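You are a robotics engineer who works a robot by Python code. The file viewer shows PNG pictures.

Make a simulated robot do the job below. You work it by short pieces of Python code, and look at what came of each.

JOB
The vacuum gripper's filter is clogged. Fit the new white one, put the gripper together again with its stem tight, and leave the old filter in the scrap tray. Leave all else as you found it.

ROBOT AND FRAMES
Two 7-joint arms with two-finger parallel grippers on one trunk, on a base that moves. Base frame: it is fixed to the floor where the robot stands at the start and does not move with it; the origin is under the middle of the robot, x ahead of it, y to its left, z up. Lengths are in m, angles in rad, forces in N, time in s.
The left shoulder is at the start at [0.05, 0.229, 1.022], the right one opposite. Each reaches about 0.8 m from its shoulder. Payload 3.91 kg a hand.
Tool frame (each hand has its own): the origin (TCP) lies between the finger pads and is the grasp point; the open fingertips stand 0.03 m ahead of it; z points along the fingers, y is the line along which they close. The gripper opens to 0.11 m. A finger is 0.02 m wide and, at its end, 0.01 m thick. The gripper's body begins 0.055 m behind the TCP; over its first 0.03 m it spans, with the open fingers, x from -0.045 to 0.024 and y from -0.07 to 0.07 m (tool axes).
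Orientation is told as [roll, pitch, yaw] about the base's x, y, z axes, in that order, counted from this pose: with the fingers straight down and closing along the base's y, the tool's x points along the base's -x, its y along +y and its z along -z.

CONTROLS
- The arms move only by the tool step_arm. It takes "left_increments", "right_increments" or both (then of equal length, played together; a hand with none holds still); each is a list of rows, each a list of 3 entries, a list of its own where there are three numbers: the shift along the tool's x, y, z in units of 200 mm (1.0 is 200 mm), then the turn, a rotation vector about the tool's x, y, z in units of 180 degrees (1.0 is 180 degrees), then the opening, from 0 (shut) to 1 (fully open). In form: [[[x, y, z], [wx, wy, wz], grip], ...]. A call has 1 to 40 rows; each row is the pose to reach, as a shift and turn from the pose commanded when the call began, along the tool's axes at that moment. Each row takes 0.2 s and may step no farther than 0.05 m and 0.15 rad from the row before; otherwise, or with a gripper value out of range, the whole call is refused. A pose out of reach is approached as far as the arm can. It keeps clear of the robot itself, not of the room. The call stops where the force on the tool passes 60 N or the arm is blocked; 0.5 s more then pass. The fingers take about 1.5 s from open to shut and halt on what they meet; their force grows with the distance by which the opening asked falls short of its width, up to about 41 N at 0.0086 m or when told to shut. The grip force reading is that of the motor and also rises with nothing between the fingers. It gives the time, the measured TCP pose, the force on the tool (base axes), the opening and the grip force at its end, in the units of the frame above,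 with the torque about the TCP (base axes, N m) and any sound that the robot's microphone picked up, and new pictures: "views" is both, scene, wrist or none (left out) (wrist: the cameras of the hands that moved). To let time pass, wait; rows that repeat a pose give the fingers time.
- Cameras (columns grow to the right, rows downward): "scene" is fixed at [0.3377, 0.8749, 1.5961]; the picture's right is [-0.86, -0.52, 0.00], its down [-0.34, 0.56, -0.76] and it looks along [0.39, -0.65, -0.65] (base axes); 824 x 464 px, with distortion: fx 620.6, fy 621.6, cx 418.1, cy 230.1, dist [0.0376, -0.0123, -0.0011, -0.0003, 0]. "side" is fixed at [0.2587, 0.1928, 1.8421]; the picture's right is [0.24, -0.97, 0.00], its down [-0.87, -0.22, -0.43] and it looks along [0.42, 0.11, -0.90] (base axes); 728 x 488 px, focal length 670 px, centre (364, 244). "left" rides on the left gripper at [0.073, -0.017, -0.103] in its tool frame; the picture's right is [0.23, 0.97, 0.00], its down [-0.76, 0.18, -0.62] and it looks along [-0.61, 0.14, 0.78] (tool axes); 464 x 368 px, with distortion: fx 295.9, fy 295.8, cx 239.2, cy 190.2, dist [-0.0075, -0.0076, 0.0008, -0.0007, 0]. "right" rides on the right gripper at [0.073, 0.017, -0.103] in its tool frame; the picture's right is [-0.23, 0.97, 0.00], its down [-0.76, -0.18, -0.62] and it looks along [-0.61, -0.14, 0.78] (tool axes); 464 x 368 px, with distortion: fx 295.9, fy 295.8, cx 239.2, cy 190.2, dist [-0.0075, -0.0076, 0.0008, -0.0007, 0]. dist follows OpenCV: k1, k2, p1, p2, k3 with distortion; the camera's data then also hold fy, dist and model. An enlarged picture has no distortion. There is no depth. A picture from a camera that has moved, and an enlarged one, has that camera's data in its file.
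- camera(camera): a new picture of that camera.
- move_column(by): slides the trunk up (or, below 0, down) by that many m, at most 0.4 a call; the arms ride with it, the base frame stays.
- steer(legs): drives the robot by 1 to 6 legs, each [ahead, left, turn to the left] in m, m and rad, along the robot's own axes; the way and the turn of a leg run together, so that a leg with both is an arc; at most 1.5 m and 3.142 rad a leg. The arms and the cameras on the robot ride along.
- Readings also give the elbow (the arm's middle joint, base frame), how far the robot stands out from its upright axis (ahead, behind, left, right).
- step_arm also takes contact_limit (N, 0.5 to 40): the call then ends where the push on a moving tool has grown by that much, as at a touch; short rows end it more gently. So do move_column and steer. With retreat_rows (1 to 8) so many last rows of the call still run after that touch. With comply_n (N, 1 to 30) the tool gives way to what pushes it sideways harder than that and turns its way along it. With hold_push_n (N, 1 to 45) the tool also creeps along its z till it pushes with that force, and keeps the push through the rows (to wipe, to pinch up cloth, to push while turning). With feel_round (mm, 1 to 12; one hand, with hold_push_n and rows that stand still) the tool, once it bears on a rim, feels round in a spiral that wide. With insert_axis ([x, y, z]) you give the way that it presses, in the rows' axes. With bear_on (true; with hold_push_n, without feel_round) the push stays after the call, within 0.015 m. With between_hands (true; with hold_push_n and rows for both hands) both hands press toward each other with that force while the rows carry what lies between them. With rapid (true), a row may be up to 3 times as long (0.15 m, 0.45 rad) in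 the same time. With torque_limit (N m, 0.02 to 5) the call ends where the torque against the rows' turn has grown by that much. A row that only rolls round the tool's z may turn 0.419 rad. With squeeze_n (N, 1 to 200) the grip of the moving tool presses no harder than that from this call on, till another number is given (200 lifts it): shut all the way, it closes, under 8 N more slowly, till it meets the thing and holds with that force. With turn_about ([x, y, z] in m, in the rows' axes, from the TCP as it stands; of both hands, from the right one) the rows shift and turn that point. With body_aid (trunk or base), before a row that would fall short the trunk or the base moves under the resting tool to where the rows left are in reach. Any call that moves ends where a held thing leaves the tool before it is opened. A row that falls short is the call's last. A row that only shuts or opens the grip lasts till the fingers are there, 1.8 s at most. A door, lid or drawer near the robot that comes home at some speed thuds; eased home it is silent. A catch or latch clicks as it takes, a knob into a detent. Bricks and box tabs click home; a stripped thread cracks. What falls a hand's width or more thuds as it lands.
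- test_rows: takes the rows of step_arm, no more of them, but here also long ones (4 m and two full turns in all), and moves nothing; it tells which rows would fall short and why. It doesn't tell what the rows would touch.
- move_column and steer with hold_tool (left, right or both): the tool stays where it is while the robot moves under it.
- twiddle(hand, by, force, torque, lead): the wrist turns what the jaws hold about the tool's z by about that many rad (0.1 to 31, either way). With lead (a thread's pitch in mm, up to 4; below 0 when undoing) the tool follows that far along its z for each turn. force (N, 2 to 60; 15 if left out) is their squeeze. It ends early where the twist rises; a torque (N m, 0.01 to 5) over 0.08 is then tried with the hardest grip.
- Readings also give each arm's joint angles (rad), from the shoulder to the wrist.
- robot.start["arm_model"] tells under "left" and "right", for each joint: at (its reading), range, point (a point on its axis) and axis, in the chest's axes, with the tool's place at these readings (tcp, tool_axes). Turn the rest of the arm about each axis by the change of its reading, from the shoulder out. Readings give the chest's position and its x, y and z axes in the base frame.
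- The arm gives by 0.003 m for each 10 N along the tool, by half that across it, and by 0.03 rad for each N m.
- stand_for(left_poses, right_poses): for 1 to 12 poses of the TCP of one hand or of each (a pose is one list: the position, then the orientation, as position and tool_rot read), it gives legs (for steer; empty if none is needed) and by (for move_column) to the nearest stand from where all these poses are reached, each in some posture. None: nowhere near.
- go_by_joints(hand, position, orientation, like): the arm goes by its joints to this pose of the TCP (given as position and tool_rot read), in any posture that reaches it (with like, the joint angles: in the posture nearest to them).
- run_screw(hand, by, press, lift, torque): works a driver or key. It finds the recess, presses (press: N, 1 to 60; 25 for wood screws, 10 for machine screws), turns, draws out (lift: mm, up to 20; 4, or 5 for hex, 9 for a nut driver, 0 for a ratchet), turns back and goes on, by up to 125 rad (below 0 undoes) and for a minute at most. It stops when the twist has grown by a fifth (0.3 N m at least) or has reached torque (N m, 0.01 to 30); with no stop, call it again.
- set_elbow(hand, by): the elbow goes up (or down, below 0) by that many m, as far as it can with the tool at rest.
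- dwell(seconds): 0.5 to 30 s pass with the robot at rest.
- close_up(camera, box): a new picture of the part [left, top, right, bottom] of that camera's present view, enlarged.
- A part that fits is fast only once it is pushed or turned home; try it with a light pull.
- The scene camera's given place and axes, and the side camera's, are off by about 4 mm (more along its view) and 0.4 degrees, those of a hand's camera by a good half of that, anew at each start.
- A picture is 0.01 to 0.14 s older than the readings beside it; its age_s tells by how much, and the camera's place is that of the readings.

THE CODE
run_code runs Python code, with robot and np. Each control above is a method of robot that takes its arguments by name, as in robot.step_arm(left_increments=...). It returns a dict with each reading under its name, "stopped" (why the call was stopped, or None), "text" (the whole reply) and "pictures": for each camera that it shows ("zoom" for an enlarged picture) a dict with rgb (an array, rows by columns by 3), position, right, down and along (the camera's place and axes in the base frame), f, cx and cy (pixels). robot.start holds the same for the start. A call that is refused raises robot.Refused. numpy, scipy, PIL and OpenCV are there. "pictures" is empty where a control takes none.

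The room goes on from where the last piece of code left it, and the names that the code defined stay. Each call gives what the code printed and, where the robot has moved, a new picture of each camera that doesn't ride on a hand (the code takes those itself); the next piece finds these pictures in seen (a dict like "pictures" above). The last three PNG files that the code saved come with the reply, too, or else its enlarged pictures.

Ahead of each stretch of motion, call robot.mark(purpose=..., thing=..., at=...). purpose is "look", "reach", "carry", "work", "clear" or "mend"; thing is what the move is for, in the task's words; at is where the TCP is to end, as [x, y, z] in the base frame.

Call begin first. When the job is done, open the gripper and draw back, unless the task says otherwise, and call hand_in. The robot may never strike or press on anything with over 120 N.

Request:
begin()

```text
The code runs in /workdir/runs/start0.
time_s: 0.0
left_position: [0.4578, 0.251, 1.1172]
left_tool_rot: [0.0, 0.0, 0.002]
left_ft_force: [0.8, -0.3, 0.9]
left_ft_torque: [0.02, 0.03, -0.03]
left_width: 0.1099
left_grip_force: 0.0
left_joint angles: [2.227, 0.714, -1.644, 1.368, -1.134, 2.011, -2.407]
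left_elbow: [0.2471, 0.4169, 1.1715]
right_position: [0.3477, -0.0603, 1.1648]
right_tool_rot: [0.003, -0.002, -0.001]
right_ft_force: [0.5, -0.1, 0.3]
right_ft_torque: [-0.01, -0.01, 0.03]
right_width: 0.1099
right_grip_force: 0.1
right_joint angles: [2.265, 0.351, -1.363, 1.482, -0.895, 2.011, -1.782]
right_elbow: [0.2772, -0.3167, 1.2163]
trunk travel left (down, up): [-0.242, 0.261]
robot x, y, heading: [-0.0022, -0.0009, 0.003]
stands out: [0.506, 0.295, 0.481, 0.383]
chest position: [-0.0005, 0.0003, 1.0223]
chest axes: [[1.0, 0.0, 0.0], [0.0, 1.0, 0.0], [0.0, 0.0, 1.0]]
at 0 s; pictures: scene, side
```

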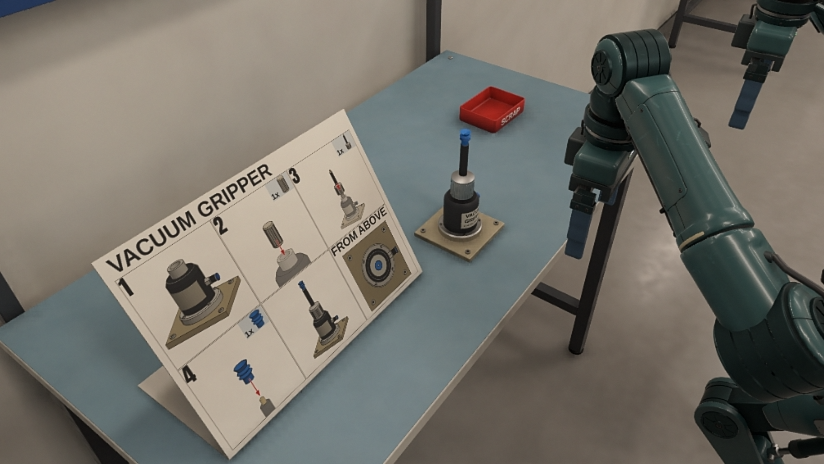

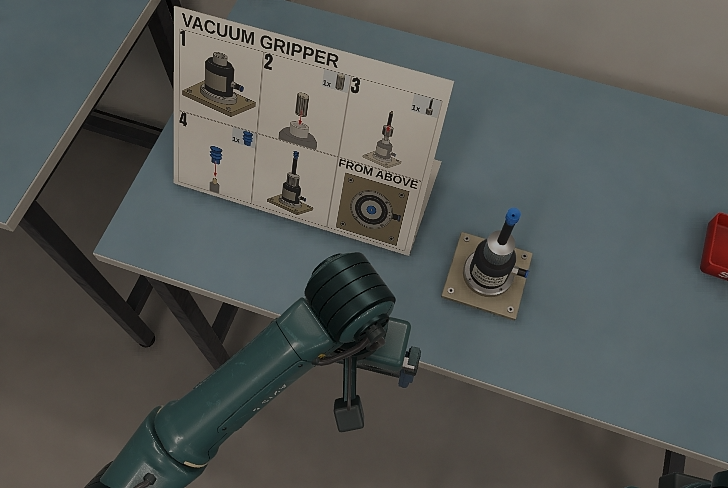

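```python
from PIL import Image
import json
def sv(p,name,scale=1):
    im=Image.fromarray(p['rgb'] if isinstance(p,dict) else p)
    if scale!=1: im=im.resize((int(im.width*scale),int(im.height*scale)),Image.LANCZOS)
    im.save(name)
r=robot.close_up(camera='side',box=[160,0,470,260]); sv(r['pictures']['zoom'],'a.png')
print(r['text']); print({k:v for k,v in r['pictures']['zoom'].items() if k!='rgb'}, r['pictures']['zoom']['rgb'].shape)
r=robot.close_up(camera='scene',box=[400,110,540,270]); sv(r['pictures']['zoom'],'b.png')
r=robot.close_up(camera='side',box=[430,190,560,330]); sv(r['pictures']['zoom'],'c.png')
print(robot.start.keys()); print(robot.start['arm_model'])
```

```text
1.88 times; it has an f, cx and cy of its own
{'position': array([0.2587, 0.1928, 1.8421]), 'right': array([ 0.2432, -0.97  ,  0.    ]), 'down': array([-0.8744, -0.2193, -0.4329]), 'along': array([ 0.4199,  0.1053, -0.9015]), 'f': 1258.3, 'cx': 456.0, 'cy': 458.0, 'age_s': 0.094} (488, 728, 3)
dict_keys(['stopped', 'text', 'time_s', 'left_position', 'left_tool_rot', 'left_ft_force', 'left_ft_torque', 'left_width', 'left_grip_force', 'left_joint angles', 'left_elbow', 'right_position', 'right_tool_rot', 'right_ft_force', 'right_ft_torque', 'right_width', 'right_grip_force', 'right_joint angles', 'right_elbow', 'trunk travel left (down, up)', 'robot x, y, heading', 'stands out', 'chest position', 'chest axes', 'pictures', 'arm_model'])
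{'left': {'at': [2.22634, 0.71419, -1.6448, 1.36764, -1.13359, 2.00992, -2.40663], 'range': [[-1.15192, 2.96706], [-0.40143, 2.56563], [-2.56563, 2.56563], [0.03491, 2.51327], [-2.86234, 2.86234], [-2.00713, 2.00713], [-3.00197, 3.00197]], 'point': [[0.05, 0.1646, 0.0], [0.05, 0.229, 0.0], [0.1057, 0.2899, 0.0428], [0.247, 0.417, 0.1496], [0.3209, 0.3747, 0.1981], [0.458, 0.251, 0.2849], [0.458, 0.251, 0.2299]], 'axis': [[0.0, -1.0, 0.0], [-0.6096, 0.0, 0.7927], [-0.599, -0.655, -0.4607], [0.5696, 0.0559, -0.8201], [-0.6721, 0.606, -0.4255], [0.6698, 0.7425, -0.0005], [0.0001, 0.0006, 1.0]], 'slides': [False, False, False, False, False, False, False], 'tcp': [0.458, 0.2509, 0.0949], 'tool_axes': [[-1.0, -0.0011, 0.0001], [-0.0011, 1.0, -0.0006], [-0.0001, -0.0006, -1.0]]}, 'right': {'at': [2.26544, 0.35064, -1.3624, 1.48161, -0.8957, 2.00992, -1.78128], 'range': [[-1.15192, 2.96706], [-0.40143, 2.56563], [-2.56563, 2.56563], [0.03491, 2.51327], [-2.86234, 2.86234], [-2.00713, 2.00713], [-3.00197, 3.00197]], 'point': [[0.05, -0.1646, 0.0], [0.05, -0.229, 0.0], [0.1171, -0.2609, 0.0559], [0.2762, -0.3171, 0.1938], [0.3085, -0.2407, 0.246], [0.3472, -0.0602, 0.333], [0.3472, -0.0602, 0.278]], 'axis': [[0.0, -1.0, 0.0], [0.6401, 0.0, -0.7683], [0.7215, -0.3435, 0.6011], [-0.6808, -0.1943, 0.7062], [0.1895, 0.8846, 0.4261], [-0.9778, 0.2095, 0.0], [0.0003, 0.001, -1.0]], 'slides': [False, False, False, False, False, False, False], 'tcp': [0.3472, -0.06, 0.143], 'tool_axes': [[-1.0, 0.0006, -0.0003], [0.0006, 1.0, 0.001], [0.0003, 0.001, -1.0]]}}
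at 0 s; pictures: a.png, b.png, c.png
```

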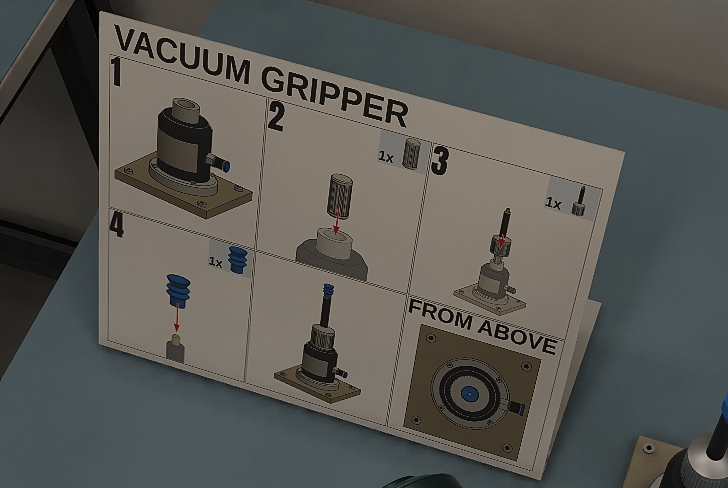

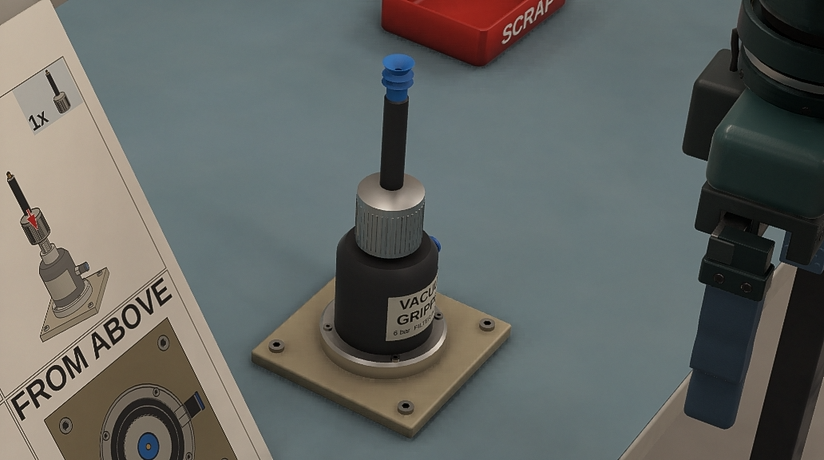

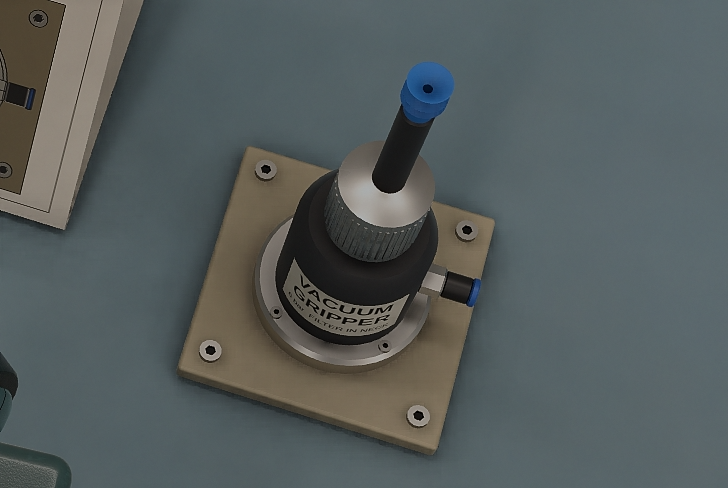

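```python
rl=robot.camera(camera='left'); sv(rl['pictures']['left'],'a.png',2)
rr=robot.camera(camera='right'); sv(rr['pictures']['right'],'b.png',2)
print({k:v for k,v in rr['pictures']['right'].items() if k!='rgb'})
```

```text
{'position': array([ 0.2727, -0.0444,  1.2676]), 'right': array([2.275e-01, 9.738e-01, 3.000e-04]), 'down': array([ 0.7619, -0.1782,  0.6227]), 'along': array([ 0.6064, -0.1415, -0.7824]), 'f': 295.9, 'cx': 239.2, 'cy': 190.2, 'fy': 295.8, 'dist': array([-0.0075, -0.0076,  0.0008, -0.0007,  0.    ]), 'model': 'radial', 'age_s': 0.029}
at 0 s; pictures: a.png, b.png
```

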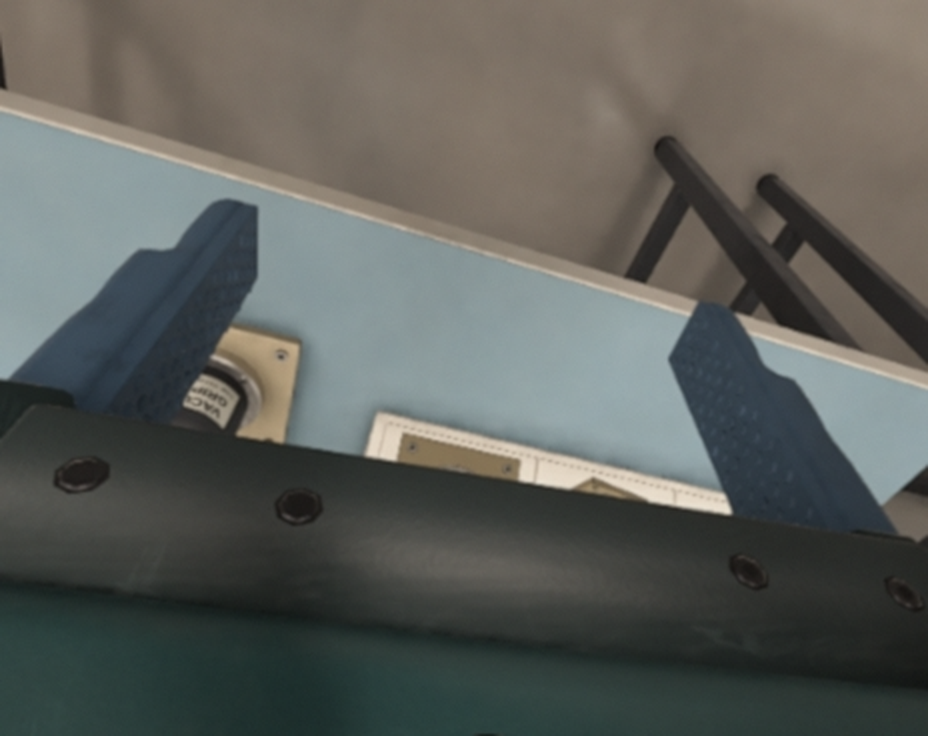

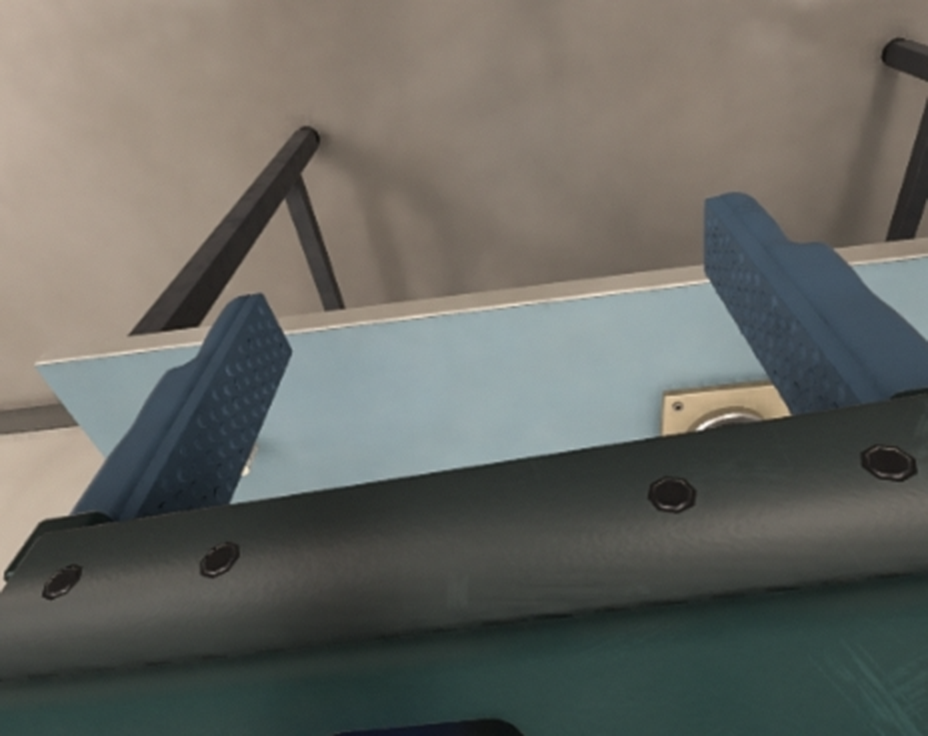

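```python
r=robot.close_up(camera='right',box=[90,200,160,260]); sv(r['pictures']['zoom'],'a.png',1.5)
r=robot.close_up(camera='side',box=[255,60,445,180]); sv(r['pictures']['zoom'],'b.png',1.5)
r=robot.close_up(camera='scene',box=[440,60,680,230]); sv(r['pictures']['zoom'],'c.png',1.3)
```

```text
at 0 s; pictures: a.png, b.png, c.png
```

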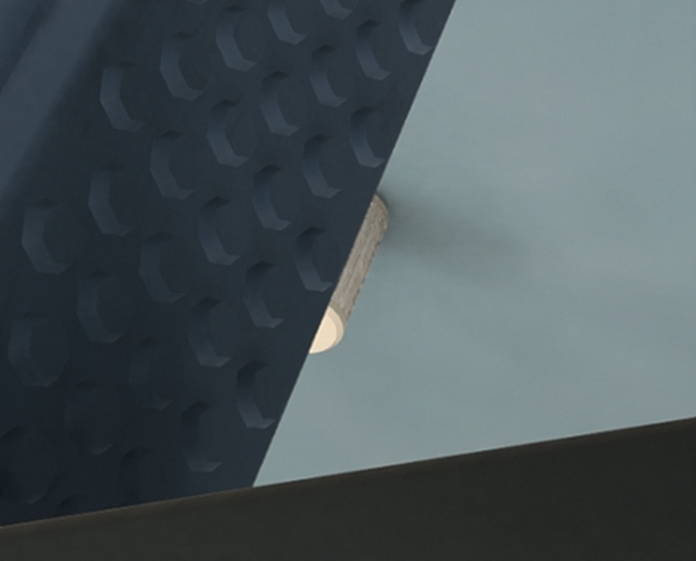

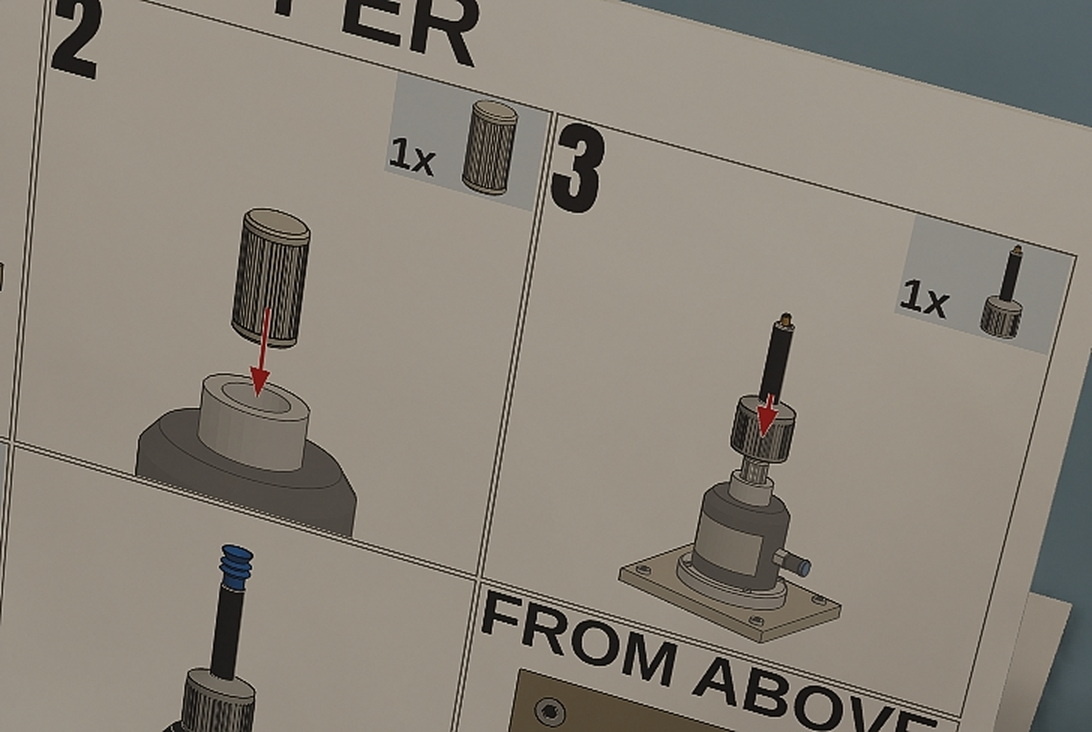

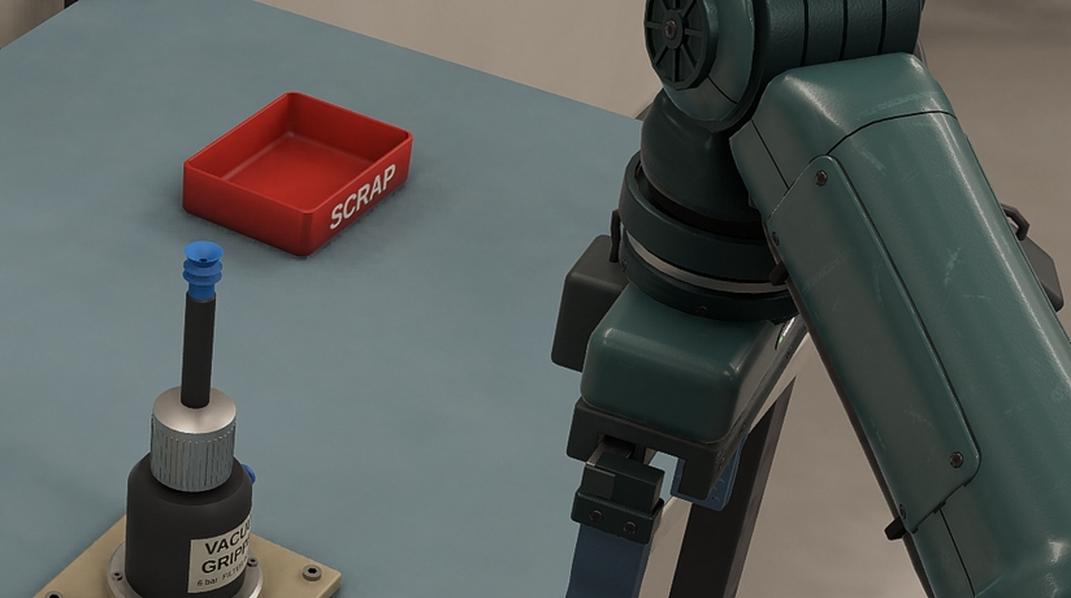

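```python
import cv2
from scipy.spatial.transform import Rotation as Rot
def ray(p,u,v):
    fy=p.get('fy',p['f'])
    if p.get('dist') is not None:
        K=np.array([[p['f'],0,p['cx']],[0,fy,p['cy']],[0,0,1]])
        x,y=cv2.undistortPoints(np.array([[[u,v]]],float),K,np.array(p['dist'],float))[0,0]
    else: x,y=(u-p['cx'])/p['f'],(v-p['cy'])/fy
    d=x*np.array(p['right'])+y*np.array(p['down'])+np.array(p['along'])
    return np.array(p['position']),d/np.linalg.norm(d)
def proj(p,X):
    X=np.atleast_2d(X)-np.array(p['position'])
    c=np.stack([X@np.array(p['right']),X@np.array(p['down']),X@np.array(p['along'])],1)
    fy=p.get('fy',p['f'])
    K=np.array([[p['f'],0,p['cx']],[0,fy,p['cy']],[0,0,1]],float)
    d=np.array(p['dist'],float) if p.get('dist') is not None else np.zeros(5)
    return cv2.projectPoints(c.astype(float),np.zeros(3),np.zeros(3),K,d)[0][:,0]
def tri(*rays):
    A=np.zeros((3,3));b=np.zeros(3)
    for o,d in rays:
        M=np.eye(3)-np.outer(d,d);A+=M;b+=M@o
    X=np.linalg.solve(A,b)
    return X,[round(float(np.linalg.norm(np.cross(X-o,d))),4) for o,d in rays]
def onz(p,u,v,z):
    o,d=ray(p,u,v); return o+d*(z-o[2])/d[2]
np.set_printoptions(precision=4,suppress=True)
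Zs=robot.close_up(camera='scene',box=[400,110,540,270])['pictures']['zoom']
Zd=robot.close_up(camera='side',box=[430,190,560,330])['pictures']['zoom']
pairs={'cup':((398.5,62),(428,85)),
 'scr near-left':((405.5,407),(210,350)),'scr near-right':((487,324),(418,415)),'scr far-left':((276.5,345),(266,169)),
 'corner nl top':((412,427),(178,371)),'corner nr top':((512,324),(436,449)),'corner fl':((251,352),(248,147)),'stem base':((392,185),(388,179))}
for k,(a,b) in pairs.items(): print(k,*tri(ray(Zs,*a),ray(Zd,*b)))
Z1=robot.close_up(camera='scene',box=[425,120,505,200])['pictures']['zoom']; sv(Z1,'a.png',1.5)
Z2=robot.close_up(camera='scene',box=[425,165,505,245])['pictures']['zoom']; sv(Z2,'b.png',1.5)
Z3=robot.close_up(camera='side',box=[455,200,545,290])['pictures']['zoom']; sv(Z3,'c.png',1.5)
```

```text
cup [0.7122 0.1039 1.0655] [0.002, 0.002]
scr near-left [0.6695 0.1557 0.867 ] [0.0015, 0.0015]
scr near-right [0.6613 0.0606 0.867 ] [0.0014, 0.0014]
scr far-left [0.7643 0.1476 0.8678] [0.0015, 0.0015]
corner nl top [0.6579 0.1676 0.8651] [0.0024, 0.0024]
corner nr top [0.6485 0.0502 0.865 ] [0.0015, 0.0015]
corner fl [0.7762 0.1576 0.8637] [0.002, 0.002]
stem base [0.7126 0.1036 0.9822] [0.0013, 0.0013]
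at 0 s; pictures: a.png, b.png, c.png
```

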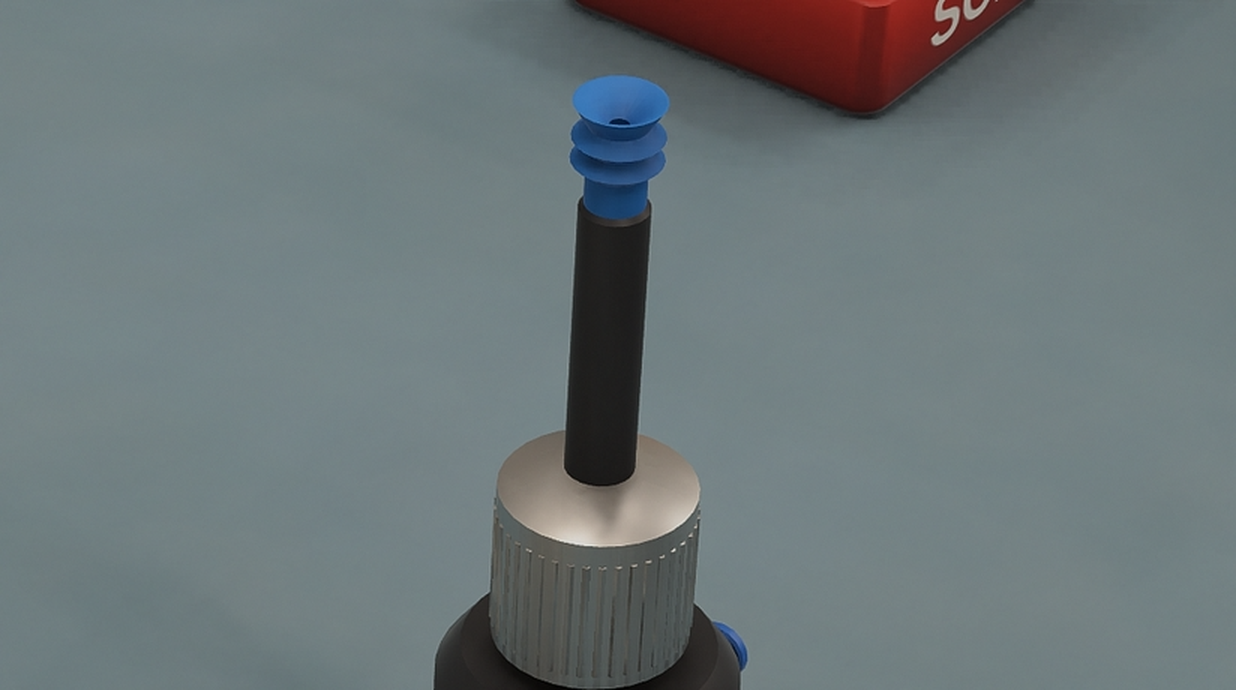

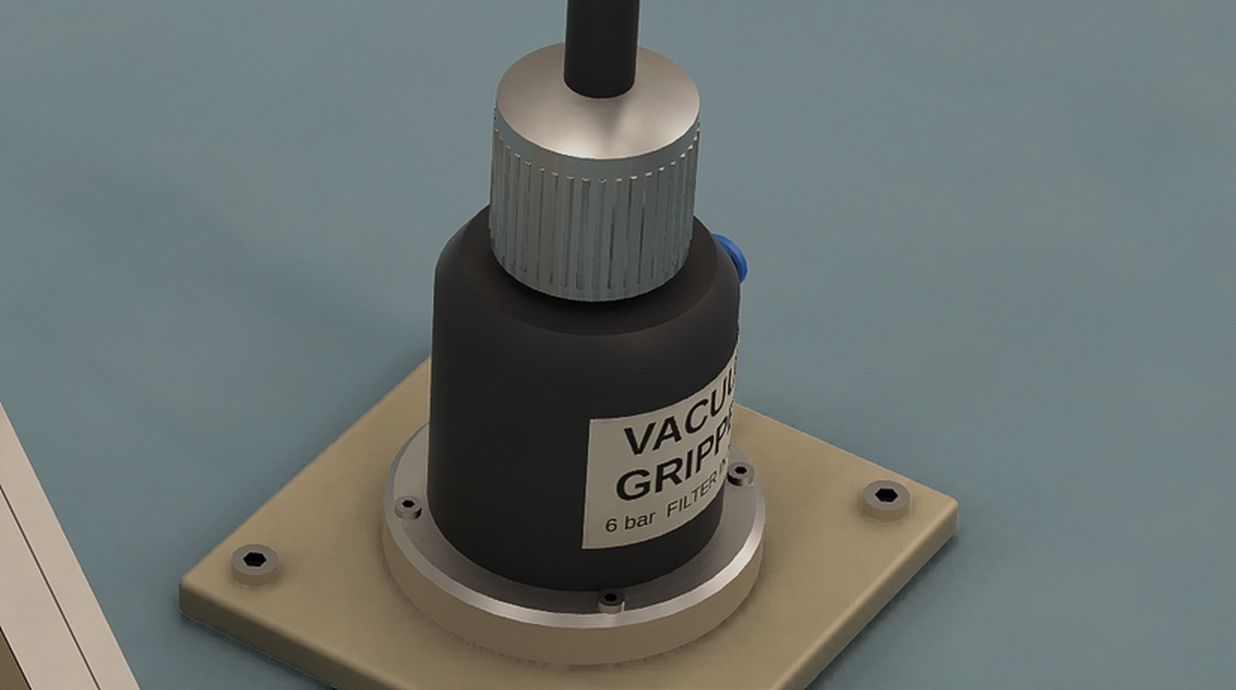

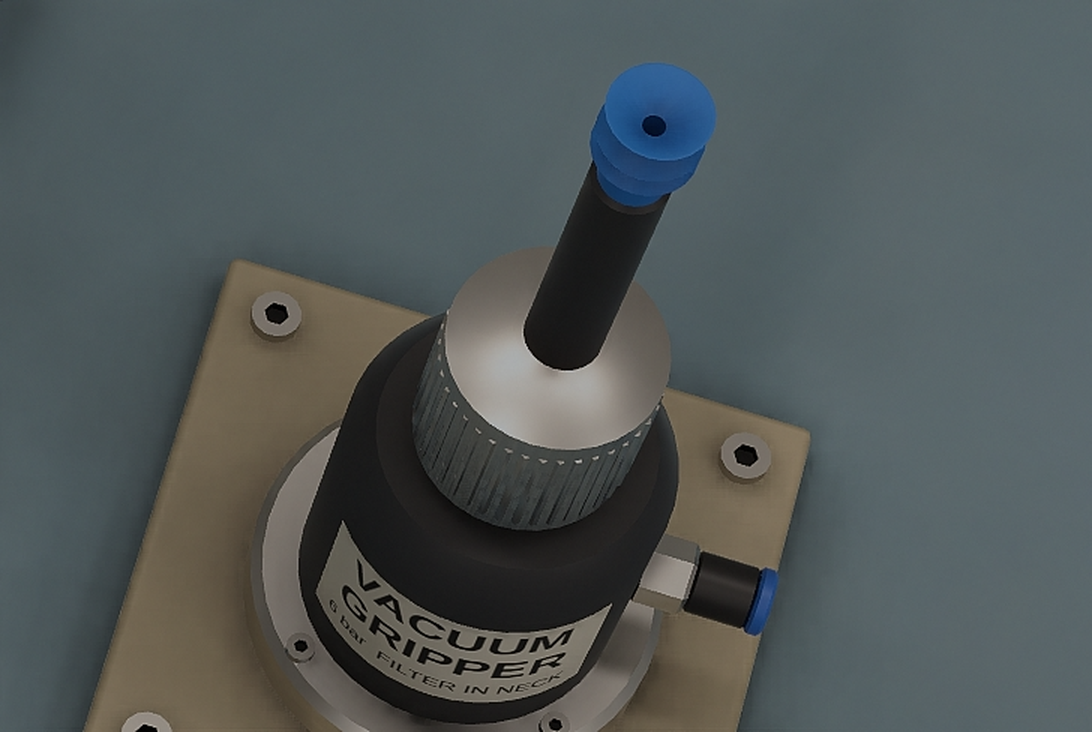

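```python
AX=np.array([0.7125,0.1038])
def axis_z(p,u,v,ax=None):
    ax=AX if ax is None else ax
    o,d=ray(p,u,v)
    t=((ax-o[:2])@d[:2])/(d[:2]@d[:2]); X=o+t*d
    return round(X[2],4), round(float(np.cross(d[:2]/np.linalg.norm(d[:2]),X[:2]-ax)),4)
for k,pts in {'cup top':[(573,101),(669,102)],'bellow low':[(570,156),(665,159)],'neck':[(584,195),(647,198)],'tube top':[(578,204),(652,208)],'tube bot':[(565,466),(636,469)],'nut top':[(497,482),(700,492)]}.items():
    print(k,[axis_z(Z1,u/1.5,v/1.5) for u,v in pts])
for k,pts in {'nut bot':[(490,236),(692,248)],'body top':[(463,245),(717,258)]}.items():
    print(k,[axis_z(Z2,u/1.5,v/1.5) for u,v in pts])
a=robot.close_up(camera='scene',box=[540,130,650,270])['pictures']['zoom']; sv(a,'a.png',1.5)
b=robot.close_up(camera='scene',box=[700,0,820,140])['pictures']['zoom']; sv(b,'b.png',1.5)
c=robot.close_up(camera='left',box=[0,80,180,230])['pictures']['zoom']; sv(c,'c.png',2)
```

```text
cup top [(np.float64(1.0662), 0.0102), (np.float64(1.0669), -0.0075)]
bellow low [(np.float64(1.0543), 0.0102), (np.float64(1.0546), -0.0074)]
neck [(np.float64(1.0459), 0.0072), (np.float64(1.0459), -0.0045)]
tube top [(np.float64(1.0438), 0.0083), (np.float64(1.0437), -0.0056)]
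tube bot [(np.float64(0.9836), 0.0081), (np.float64(0.9838), -0.0057)]
nut top [(np.float64(0.9793), 0.0212), (np.float64(0.9793), -0.0184)]
nut bot [(np.float64(0.9444), 0.0214), (np.float64(0.9441), -0.019)]
body top [(np.float64(0.942), 0.0267), (np.float64(0.9421), -0.0241)]
at 0 s; pictures: a.png, b.png, c.png
```

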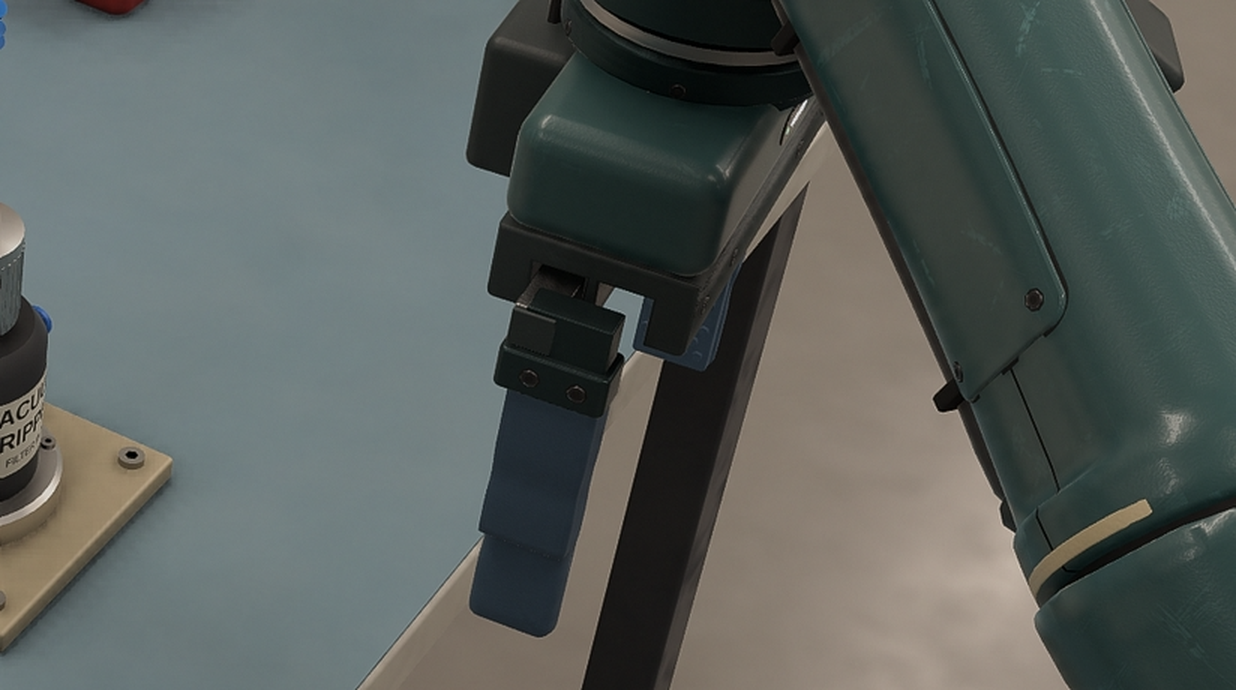

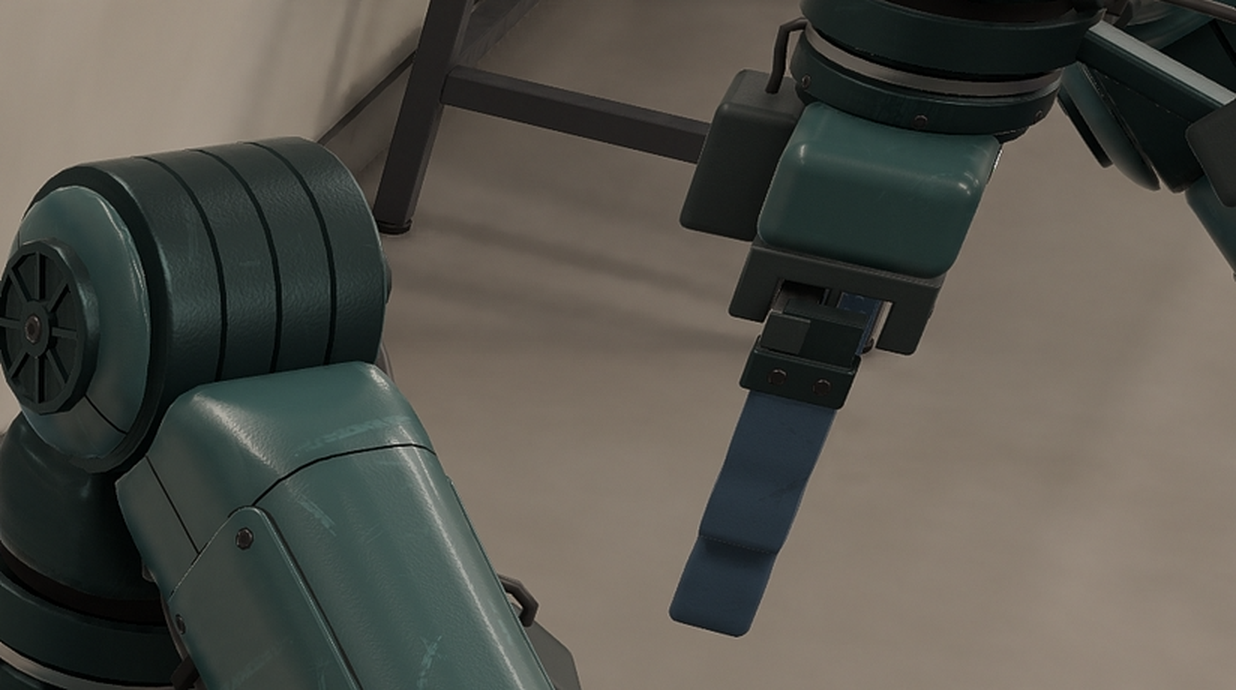

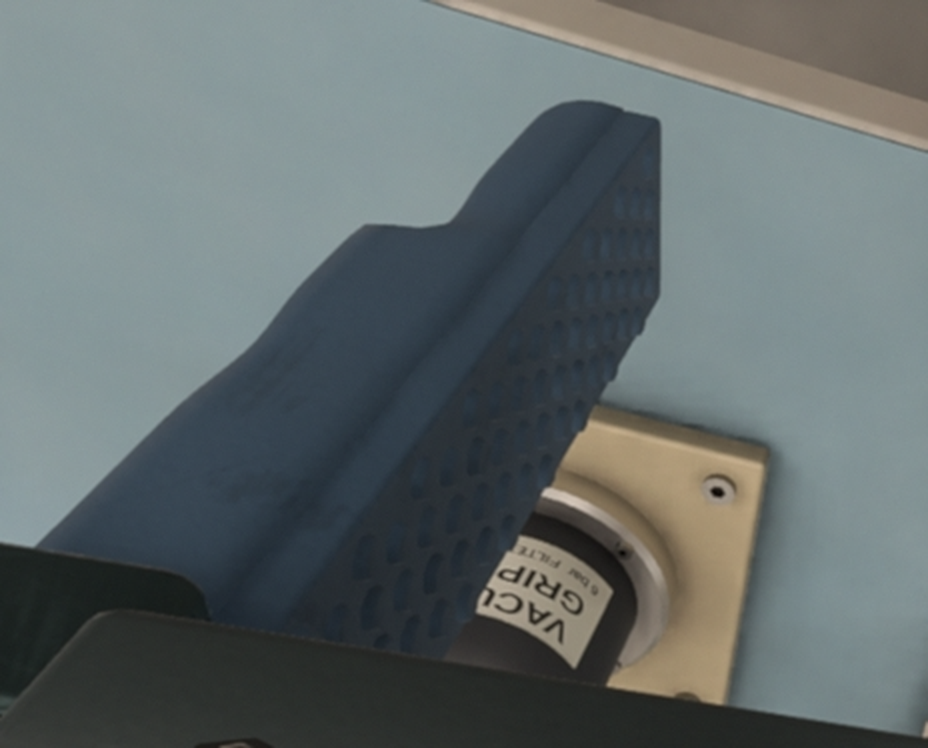

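```python
S=robot.start['pictures']['scene']; D=robot.start['pictures']['side']
for k,(a,b) in {'board TR':((344,109),(454,81)),'board BR':((423,273),(409,255)),'board TL':((93,263),(174,6)),'board BL':((230,459),(174,183))}.items():
    print(k,*tri(ray(S,*a),ray(D,*b)))
print('plate corner bottom', axis_z(Z2,957/1.5,533/1.5,np.array([0.6485,0.0502])), axis_z(Z2,180/1.5,612/1.5,np.array([0.7762,0.1576])))
ZT=0.857
for uv in [(383,464),(565,246),(447,50),(590,92)]: print('table',onz(S,*uv,ZT))
for uv in [(95,252),(727,462)]: print('table side',onz(D,*uv,ZT))
R0=rr['pictures']['right']
print('corner',onz(R0,18,182,ZT))
print('screw check',onz(R0,339,203,0.867))
Zf=robot.close_up(camera='right',box=[90,200,160,260])['pictures']['zoom']
print('filter',onz(Zf,362/1.5,215/1.5,ZT),onz(Zf,318/1.5,327/1.5,ZT+0.03))
Zt=robot.close_up(camera='scene',box=[440,60,680,230])['pictures']['zoom']
b=onz(Zt,305/1.3,256/1.3,ZT); print('tray bottom corner',b, axis_z(Zt,307/1.3,213/1.3,b[:2]))
for uv in [(182,163),(291,91),(414,134),(307,215)]: print('tray',onz(Zt,uv[0]/1.3,uv[1]/1.3,ZT+0.028))
# my own gripper's dark box
st=robot.start
def Rm(rpy): return Rot.from_euler('xyz',rpy).as_matrix()@np.diag([-1,1,-1.])
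from PIL import ImageDraw
im=Image.fromarray(a['rgb']).resize((1236,696)) if isinstance(a,dict) else None
Za=robot.close_up(camera='scene',box=[540,130,650,270])['pictures']['zoom']
im=Image.fromarray(Za['rgb']); im=im.resize((im.width*2,im.height*2)); dr=ImageDraw.Draw(im)
Rl=Rm(st['left_tool_rot']); pl=np.array(st['left_position'])
def line(pts,c): dr.line([tuple(x) for x in 2*proj(Za,pl+np.array(pts)@Rl.T)],fill=c)
line([[-.024,.055,-.055],[.024,.055,-.055],[.024,.055,-.085],[-.024,.055,-.085],[-.024,.055,-.055]],'red')
line([[-.024,.025,-.08],[-.045,.025,-.08],[-.045,.025,-.12]],'yellow')
line([[-.01,.065,0],[-.01,.065,.03],[.01,.065,.03],[.01,.065,0]],'lime')
im.save('a.png')
```

```text
board TR [0.8637 0.2187 1.1187] [0.0005, 0.0005]
board BR [0.7153 0.2324 0.8583] [0.0002, 0.0002]
board TL [0.8965 0.6344 1.1217] [0.0005, 0.0005]
board BL [0.7494 0.6476 0.8635] [0.0018, 0.0018]
plate corner bottom (np.float64(0.8563), 0.0012) (np.float64(0.8571), 0.0013)
table [0.5844 0.5515 0.857 ]
table [0.5353 0.0437 0.857 ]
table [ 1.1001 -0.5437  0.857 ]
table [ 0.6863 -0.5166  0.857 ]
table side [0.5976 0.7273 0.857 ]
table side [ 0.5113 -0.2715  0.857 ]
corner [ 0.485  -0.4898  0.857 ]
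screw check [0.6525 0.0509 0.867 ]
filter [ 0.6205 -0.3509  0.857 ] [ 0.622  -0.3515  0.887 ]
tray bottom corner [ 0.8053 -0.2287  0.857 ] (np.float64(0.888), 0.0012)
tray [ 0.9044 -0.2473  0.885 ]
tray [ 0.887  -0.3711  0.885 ]
tray [ 0.7916 -0.3595  0.885 ]
tray [ 0.8073 -0.2307  0.885 ]
at 0 s; pictures: a.png
```

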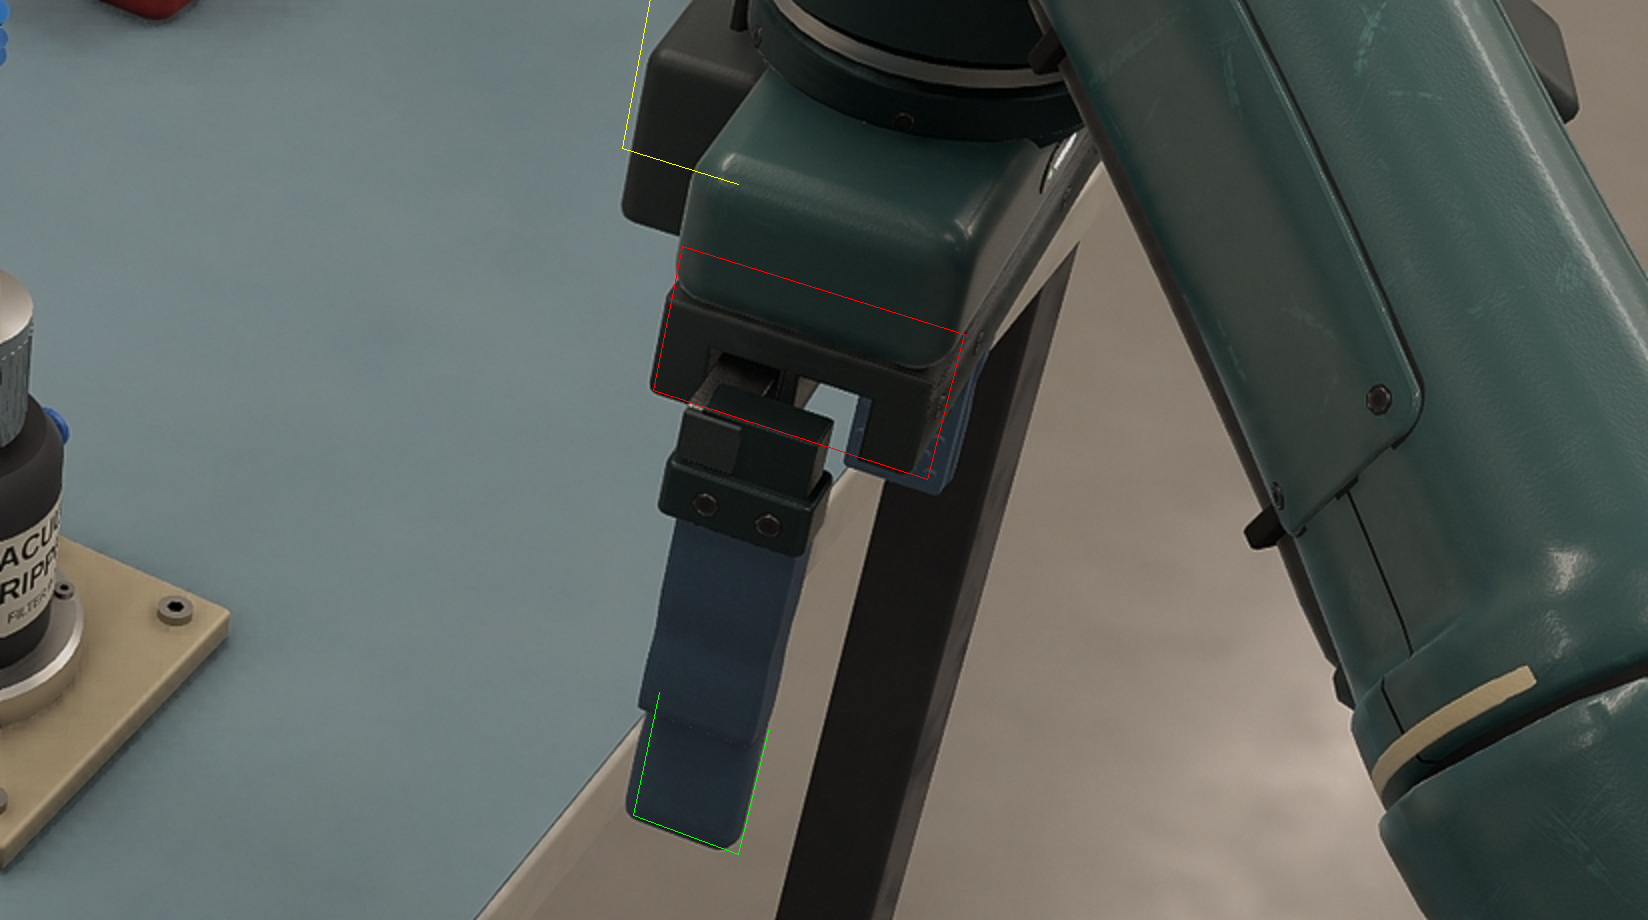

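```python
AM=robot.start['arm_model']
def fk(h,q,full=False):
    m=AM[h]; R=np.eye(3); t=np.zeros(3); pts=[];axs=[]
    for i in range(7):
        a=np.array(m['axis'][i]);a=a/np.linalg.norm(a);p=np.array(m['point'][i])
        pts.append(R@p+t);axs.append(R@a)
        Ri=Rot.from_rotvec(a*(q[i]-m['at'][i])).as_matrix()
        t=R@(p-Ri@p)+t;R=R@Ri
    P=R@np.array(m['tcp'])+t; RR=R@np.array(m['tool_axes']).T
    return (P,RR,np.array(pts),np.array(axs)) if full else (P,RR)
def ik(h,P,R,q0,n=60):
    q=np.array(q0,float); rg=np.array(AM[h]['range']); mid=rg.mean(1); half=(rg[:,1]-rg[:,0])/2
    for it in range(n):
        p,r,pts,axs=fk(h,q,True)
        e=np.r_[P-p,0.3*Rot.from_matrix(R@r.T).as_rotvec()]
        J=np.vstack([np.cross(axs,p-pts).T,0.3*axs.T])
        Ji=J.T@np.linalg.inv(J@J.T+1e-4*np.eye(6))
        g=-((q-mid)/half)**5*0.1*(it<n-15)
        dq=Ji@e+(np.eye(7)-Ji@J)@g
        dq*=min(1,0.2/max(1e-9,abs(dq).max()))
        q=np.clip(q+dq,rg[:,0],rg[:,1])
    return q,np.linalg.norm(e),pts
def Rc(yaw,tilt):
    # fingers lean forward (along heading yaw) by tilt from straight down; degrees
    return Rm([0,-np.radians(tilt),np.radians(yaw)])
def rpy(R): return Rot.from_matrix(R@np.diag([-1,1,-1.])).as_euler('xyz')
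print(Rc(0,50)[:,2])
p=np.array(AM['left']['point']);print(np.linalg.norm(p[3]-p[1]),np.linalg.norm(p[5]-p[3]))
for chest in ([0.22,-0.08,1.20],[0.26,-0.06,1.20]):
    chest=np.array(chest); print(chest)
    for sg in (1,-1):
        q=AM['left']['at']
        for y in range(0,sg*136,sg*15):
            q,e,pts=ik('left',np.r_[AX,0.973]-chest,Rc(y,50),q)
            print(y,round(e,4),q.round(2),(pts[3]+chest).round(2))
    q=AM['right']['at']
    for P,R in [(np.r_[AX,0.99],Rc(45,0)),(np.r_[AX,1.04],Rc(45,0)),(np.r_[AX,0.99],Rc(45,40)),([0.848,-0.3,0.9],Rc(0,0)),([0.848,-0.3,0.9],Rc(0,40)),([0.625,-0.35,0.9],Rc(0,0)),([0.625,-0.35,0.9],Rc(0,40))]:
        q,e,pts=ik('right',np.array(P)-chest,R,q); print('R',round(e,4),q.round(2),(pts[3]+chest).round(2))
```

```text
[ 0.766   0.     -0.6428]
0.31069785966433694 0.3006378053405792
[ 0.22 -0.08  1.2 ]
0 0.0 [ 1.44  0.9  -1.8   2.18 -2.74  1.23 -1.56] [0.47 0.38 1.17]
15 0.0 [ 1.55  0.74 -1.93  2.13 -2.66  1.46 -1.27] [0.51 0.35 1.19]
30 0.0 [ 1.7   0.56 -2.08  2.04 -2.45  1.58 -0.97] [0.54 0.3  1.23]
45 0.0 [ 1.77  0.4  -2.16  1.91 -2.2   1.65 -0.75] [0.56 0.25 1.25]
60 0.0 [ 1.79  0.29 -2.19  1.75 -1.98  1.7  -0.6 ] [0.57 0.22 1.26]
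75 0.0 [ 1.78  0.21 -2.2   1.58 -1.78  1.76 -0.5 ] [0.57 0.2  1.25]
90 0.0 [ 1.76  0.15 -2.2   1.4  -1.61  1.82 -0.42] [0.58 0.18 1.25]
105 0.0 [ 1.72  0.11 -2.2   1.2  -1.47  1.89 -0.34] [0.58 0.17 1.23]
120 0.0 [ 1.67  0.09 -2.19  1.01 -1.34  1.97 -0.25] [0.58 0.16 1.22]
135 0.0027 [ 1.64  0.06 -2.24  0.83 -1.17  2.01 -0.16] [0.58 0.15 1.21]
0 0.0 [ 1.44  0.9  -1.8   2.18 -2.74  1.23 -1.56] [0.47 0.38 1.17]
-15 0.0 [ 1.24  1.03 -1.58  2.17 -2.69  0.97 -1.93] [0.44 0.41 1.14]
-30 0.0 [ 1.23  1.11 -1.55  2.11 -2.46  0.69 -2.31] [0.42 0.42 1.15]
-45 0.0 [ 1.54  1.13 -1.89  2.01 -1.99  0.41 -2.82] [0.42 0.42 1.19]
-60 0.1887 [ 0.96  1.09 -1.16  1.88 -1.5   0.71 -3.  ] [0.4  0.42 1.12]
-75 0.2957 [ 0.6   0.81 -0.54  1.72 -1.52  1.23 -3.  ] [0.41 0.37 1.03]
-90 0.372 [ 0.63  0.62 -0.38  1.54 -1.55  1.58 -3.  ] [0.44 0.32 1.  ]
-105 0.4399 [ 0.73  0.52 -0.39  1.36 -1.55  1.81 -3.  ] [0.47 0.3  1.01]
-120 0.5082 [ 0.86  0.46 -0.47  1.17 -1.55  1.98 -3.  ] [0.5  0.28 1.03]
-135 0.6263 [ 1.08  0.32 -0.67  0.67 -1.48  2.01 -3.  ] [0.54 0.24 1.07]
R 0.0749 [ 1.54 -0.4  -1.62  0.49 -1.56  1.53 -2.93] [ 0.55 -0.17  1.19]
R 0.0749 [ 1.64 -0.4  -1.59  0.48 -1.49  1.6  -2.93] [ 0.55 -0.17  1.22]
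R 0.0 [ 1.6  -0.06 -1.81  1.43 -2.08  0.85 -2.17] [ 0.58 -0.27  1.21]
R 0.0 [ 1.42  0.32 -1.67  0.68 -1.55  1.36 -2.77] [ 0.57 -0.39  1.15]
R 0.0 [ 1.38  0.69 -1.78  1.46 -2.37  0.83 -1.96] [ 0.52 -0.49  1.15]
R 0.0 [ 1.38  1.06 -1.7   1.96 -1.78  1.33 -2.22] [ 0.43 -0.57  1.17]
R 0.0 [ 0.94  1.27 -1.52  2.31 -2.81  1.07 -1.75] [ 0.36 -0.6   1.14]
[ 0.26 -0.06  1.2 ]
0 0.0 [ 1.47  0.86 -1.88  2.3  -2.78  1.36 -1.44] [0.52 0.39 1.17]
15 0.0 [ 1.62  0.67 -2.03  2.25 -2.64  1.57 -1.11] [0.56 0.35 1.2 ]
30 0.0 [ 1.77  0.46 -2.16  2.15 -2.37  1.64 -0.79] [0.59 0.29 1.24]
45 0.0 [ 1.83  0.31 -2.21  2.02 -2.11  1.67 -0.58] [0.6  0.25 1.27]
60 0.0 [ 1.85  0.21 -2.23  1.87 -1.88  1.71 -0.46] [0.61 0.22 1.27]
75 0.0 [ 1.83  0.15 -2.23  1.7  -1.69  1.75 -0.36] [0.61 0.2  1.27]
90 0.0 [ 1.8   0.12 -2.23  1.54 -1.52  1.81 -0.28] [0.61 0.19 1.26]
105 0.0 [ 1.77  0.1  -2.22  1.37 -1.37  1.87 -0.19] [0.62 0.18 1.25]
120 0.0 [ 1.72  0.1  -2.21  1.22 -1.24  1.93 -0.08] [0.62 0.18 1.24]
135 0.0 [ 1.68  0.12 -2.19  1.09 -1.12  1.98  0.05] [0.62 0.19 1.22]
0 0.0 [ 1.47  0.86 -1.88  2.3  -2.78  1.36 -1.44] [0.52 0.39 1.17]
-15 0.0 [ 1.23  1.02 -1.62  2.31 -2.77  1.09 -1.82] [0.48 0.42 1.14]
-30 0.0 [ 1.13  1.12 -1.48  2.26 -2.59  0.81 -2.21] [0.45 0.44 1.14]
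-45 0.0 [ 1.36  1.17 -1.71  2.17 -2.23  0.52 -2.63] [0.44 0.45 1.17]
-60 0.1292 [ 1.34  1.17 -1.66  2.05 -1.57  0.49 -3.  ] [0.44 0.45 1.17]
-75 0.2654 [ 0.63  0.97 -0.72  1.9  -1.47  1.03 -3.  ] [0.43 0.42 1.06]
-90 0.3412 [ 0.52  0.67 -0.38  1.74 -1.54  1.51 -3.  ] [0.45 0.36 1.  ]
-105 0.4051 [ 0.61  0.53 -0.34  1.58 -1.55  1.79 -3.  ] [0.48 0.32 0.99]
-120 0.4659 [ 0.72  0.46 -0.39  1.41 -1.55  1.98 -3.  ] [0.51 0.3  1.  ]
-135 0.5515 [ 0.89  0.37 -0.53  1.07 -1.46  2.01 -3.  ] [0.55 0.27 1.03]
R 0.0 [ 1.59 -0.32 -1.67  0.93 -1.5   1.49 -2.68] [ 0.6  -0.17  1.2 ]
R 0.0 [ 1.69 -0.32 -1.64  0.93 -1.42  1.55 -2.69] [ 0.6  -0.17  1.23]
R 0.0 [ 1.63  0.01 -1.83  1.64 -2.18  0.91 -2.01] [ 0.62 -0.27  1.21]
R 0.0 [ 1.44  0.53 -1.71  1.04 -1.57  1.33 -2.62] [ 0.59 -0.43  1.16]
R 0.0 [ 1.33  0.83 -1.73  1.65 -2.46  0.88 -1.93] [ 0.53 -0.5   1.14]
R 0.0 [ 1.31  1.2  -1.66  2.1  -1.82  1.33 -2.21] [ 0.44 -0.57  1.16]
R 0.0139 [ 0.78  1.41 -1.45  2.41 -2.86  1.02 -1.72] [ 0.36 -0.59  1.15]
at 0 s; pictures: none, as the robot has not moved
```

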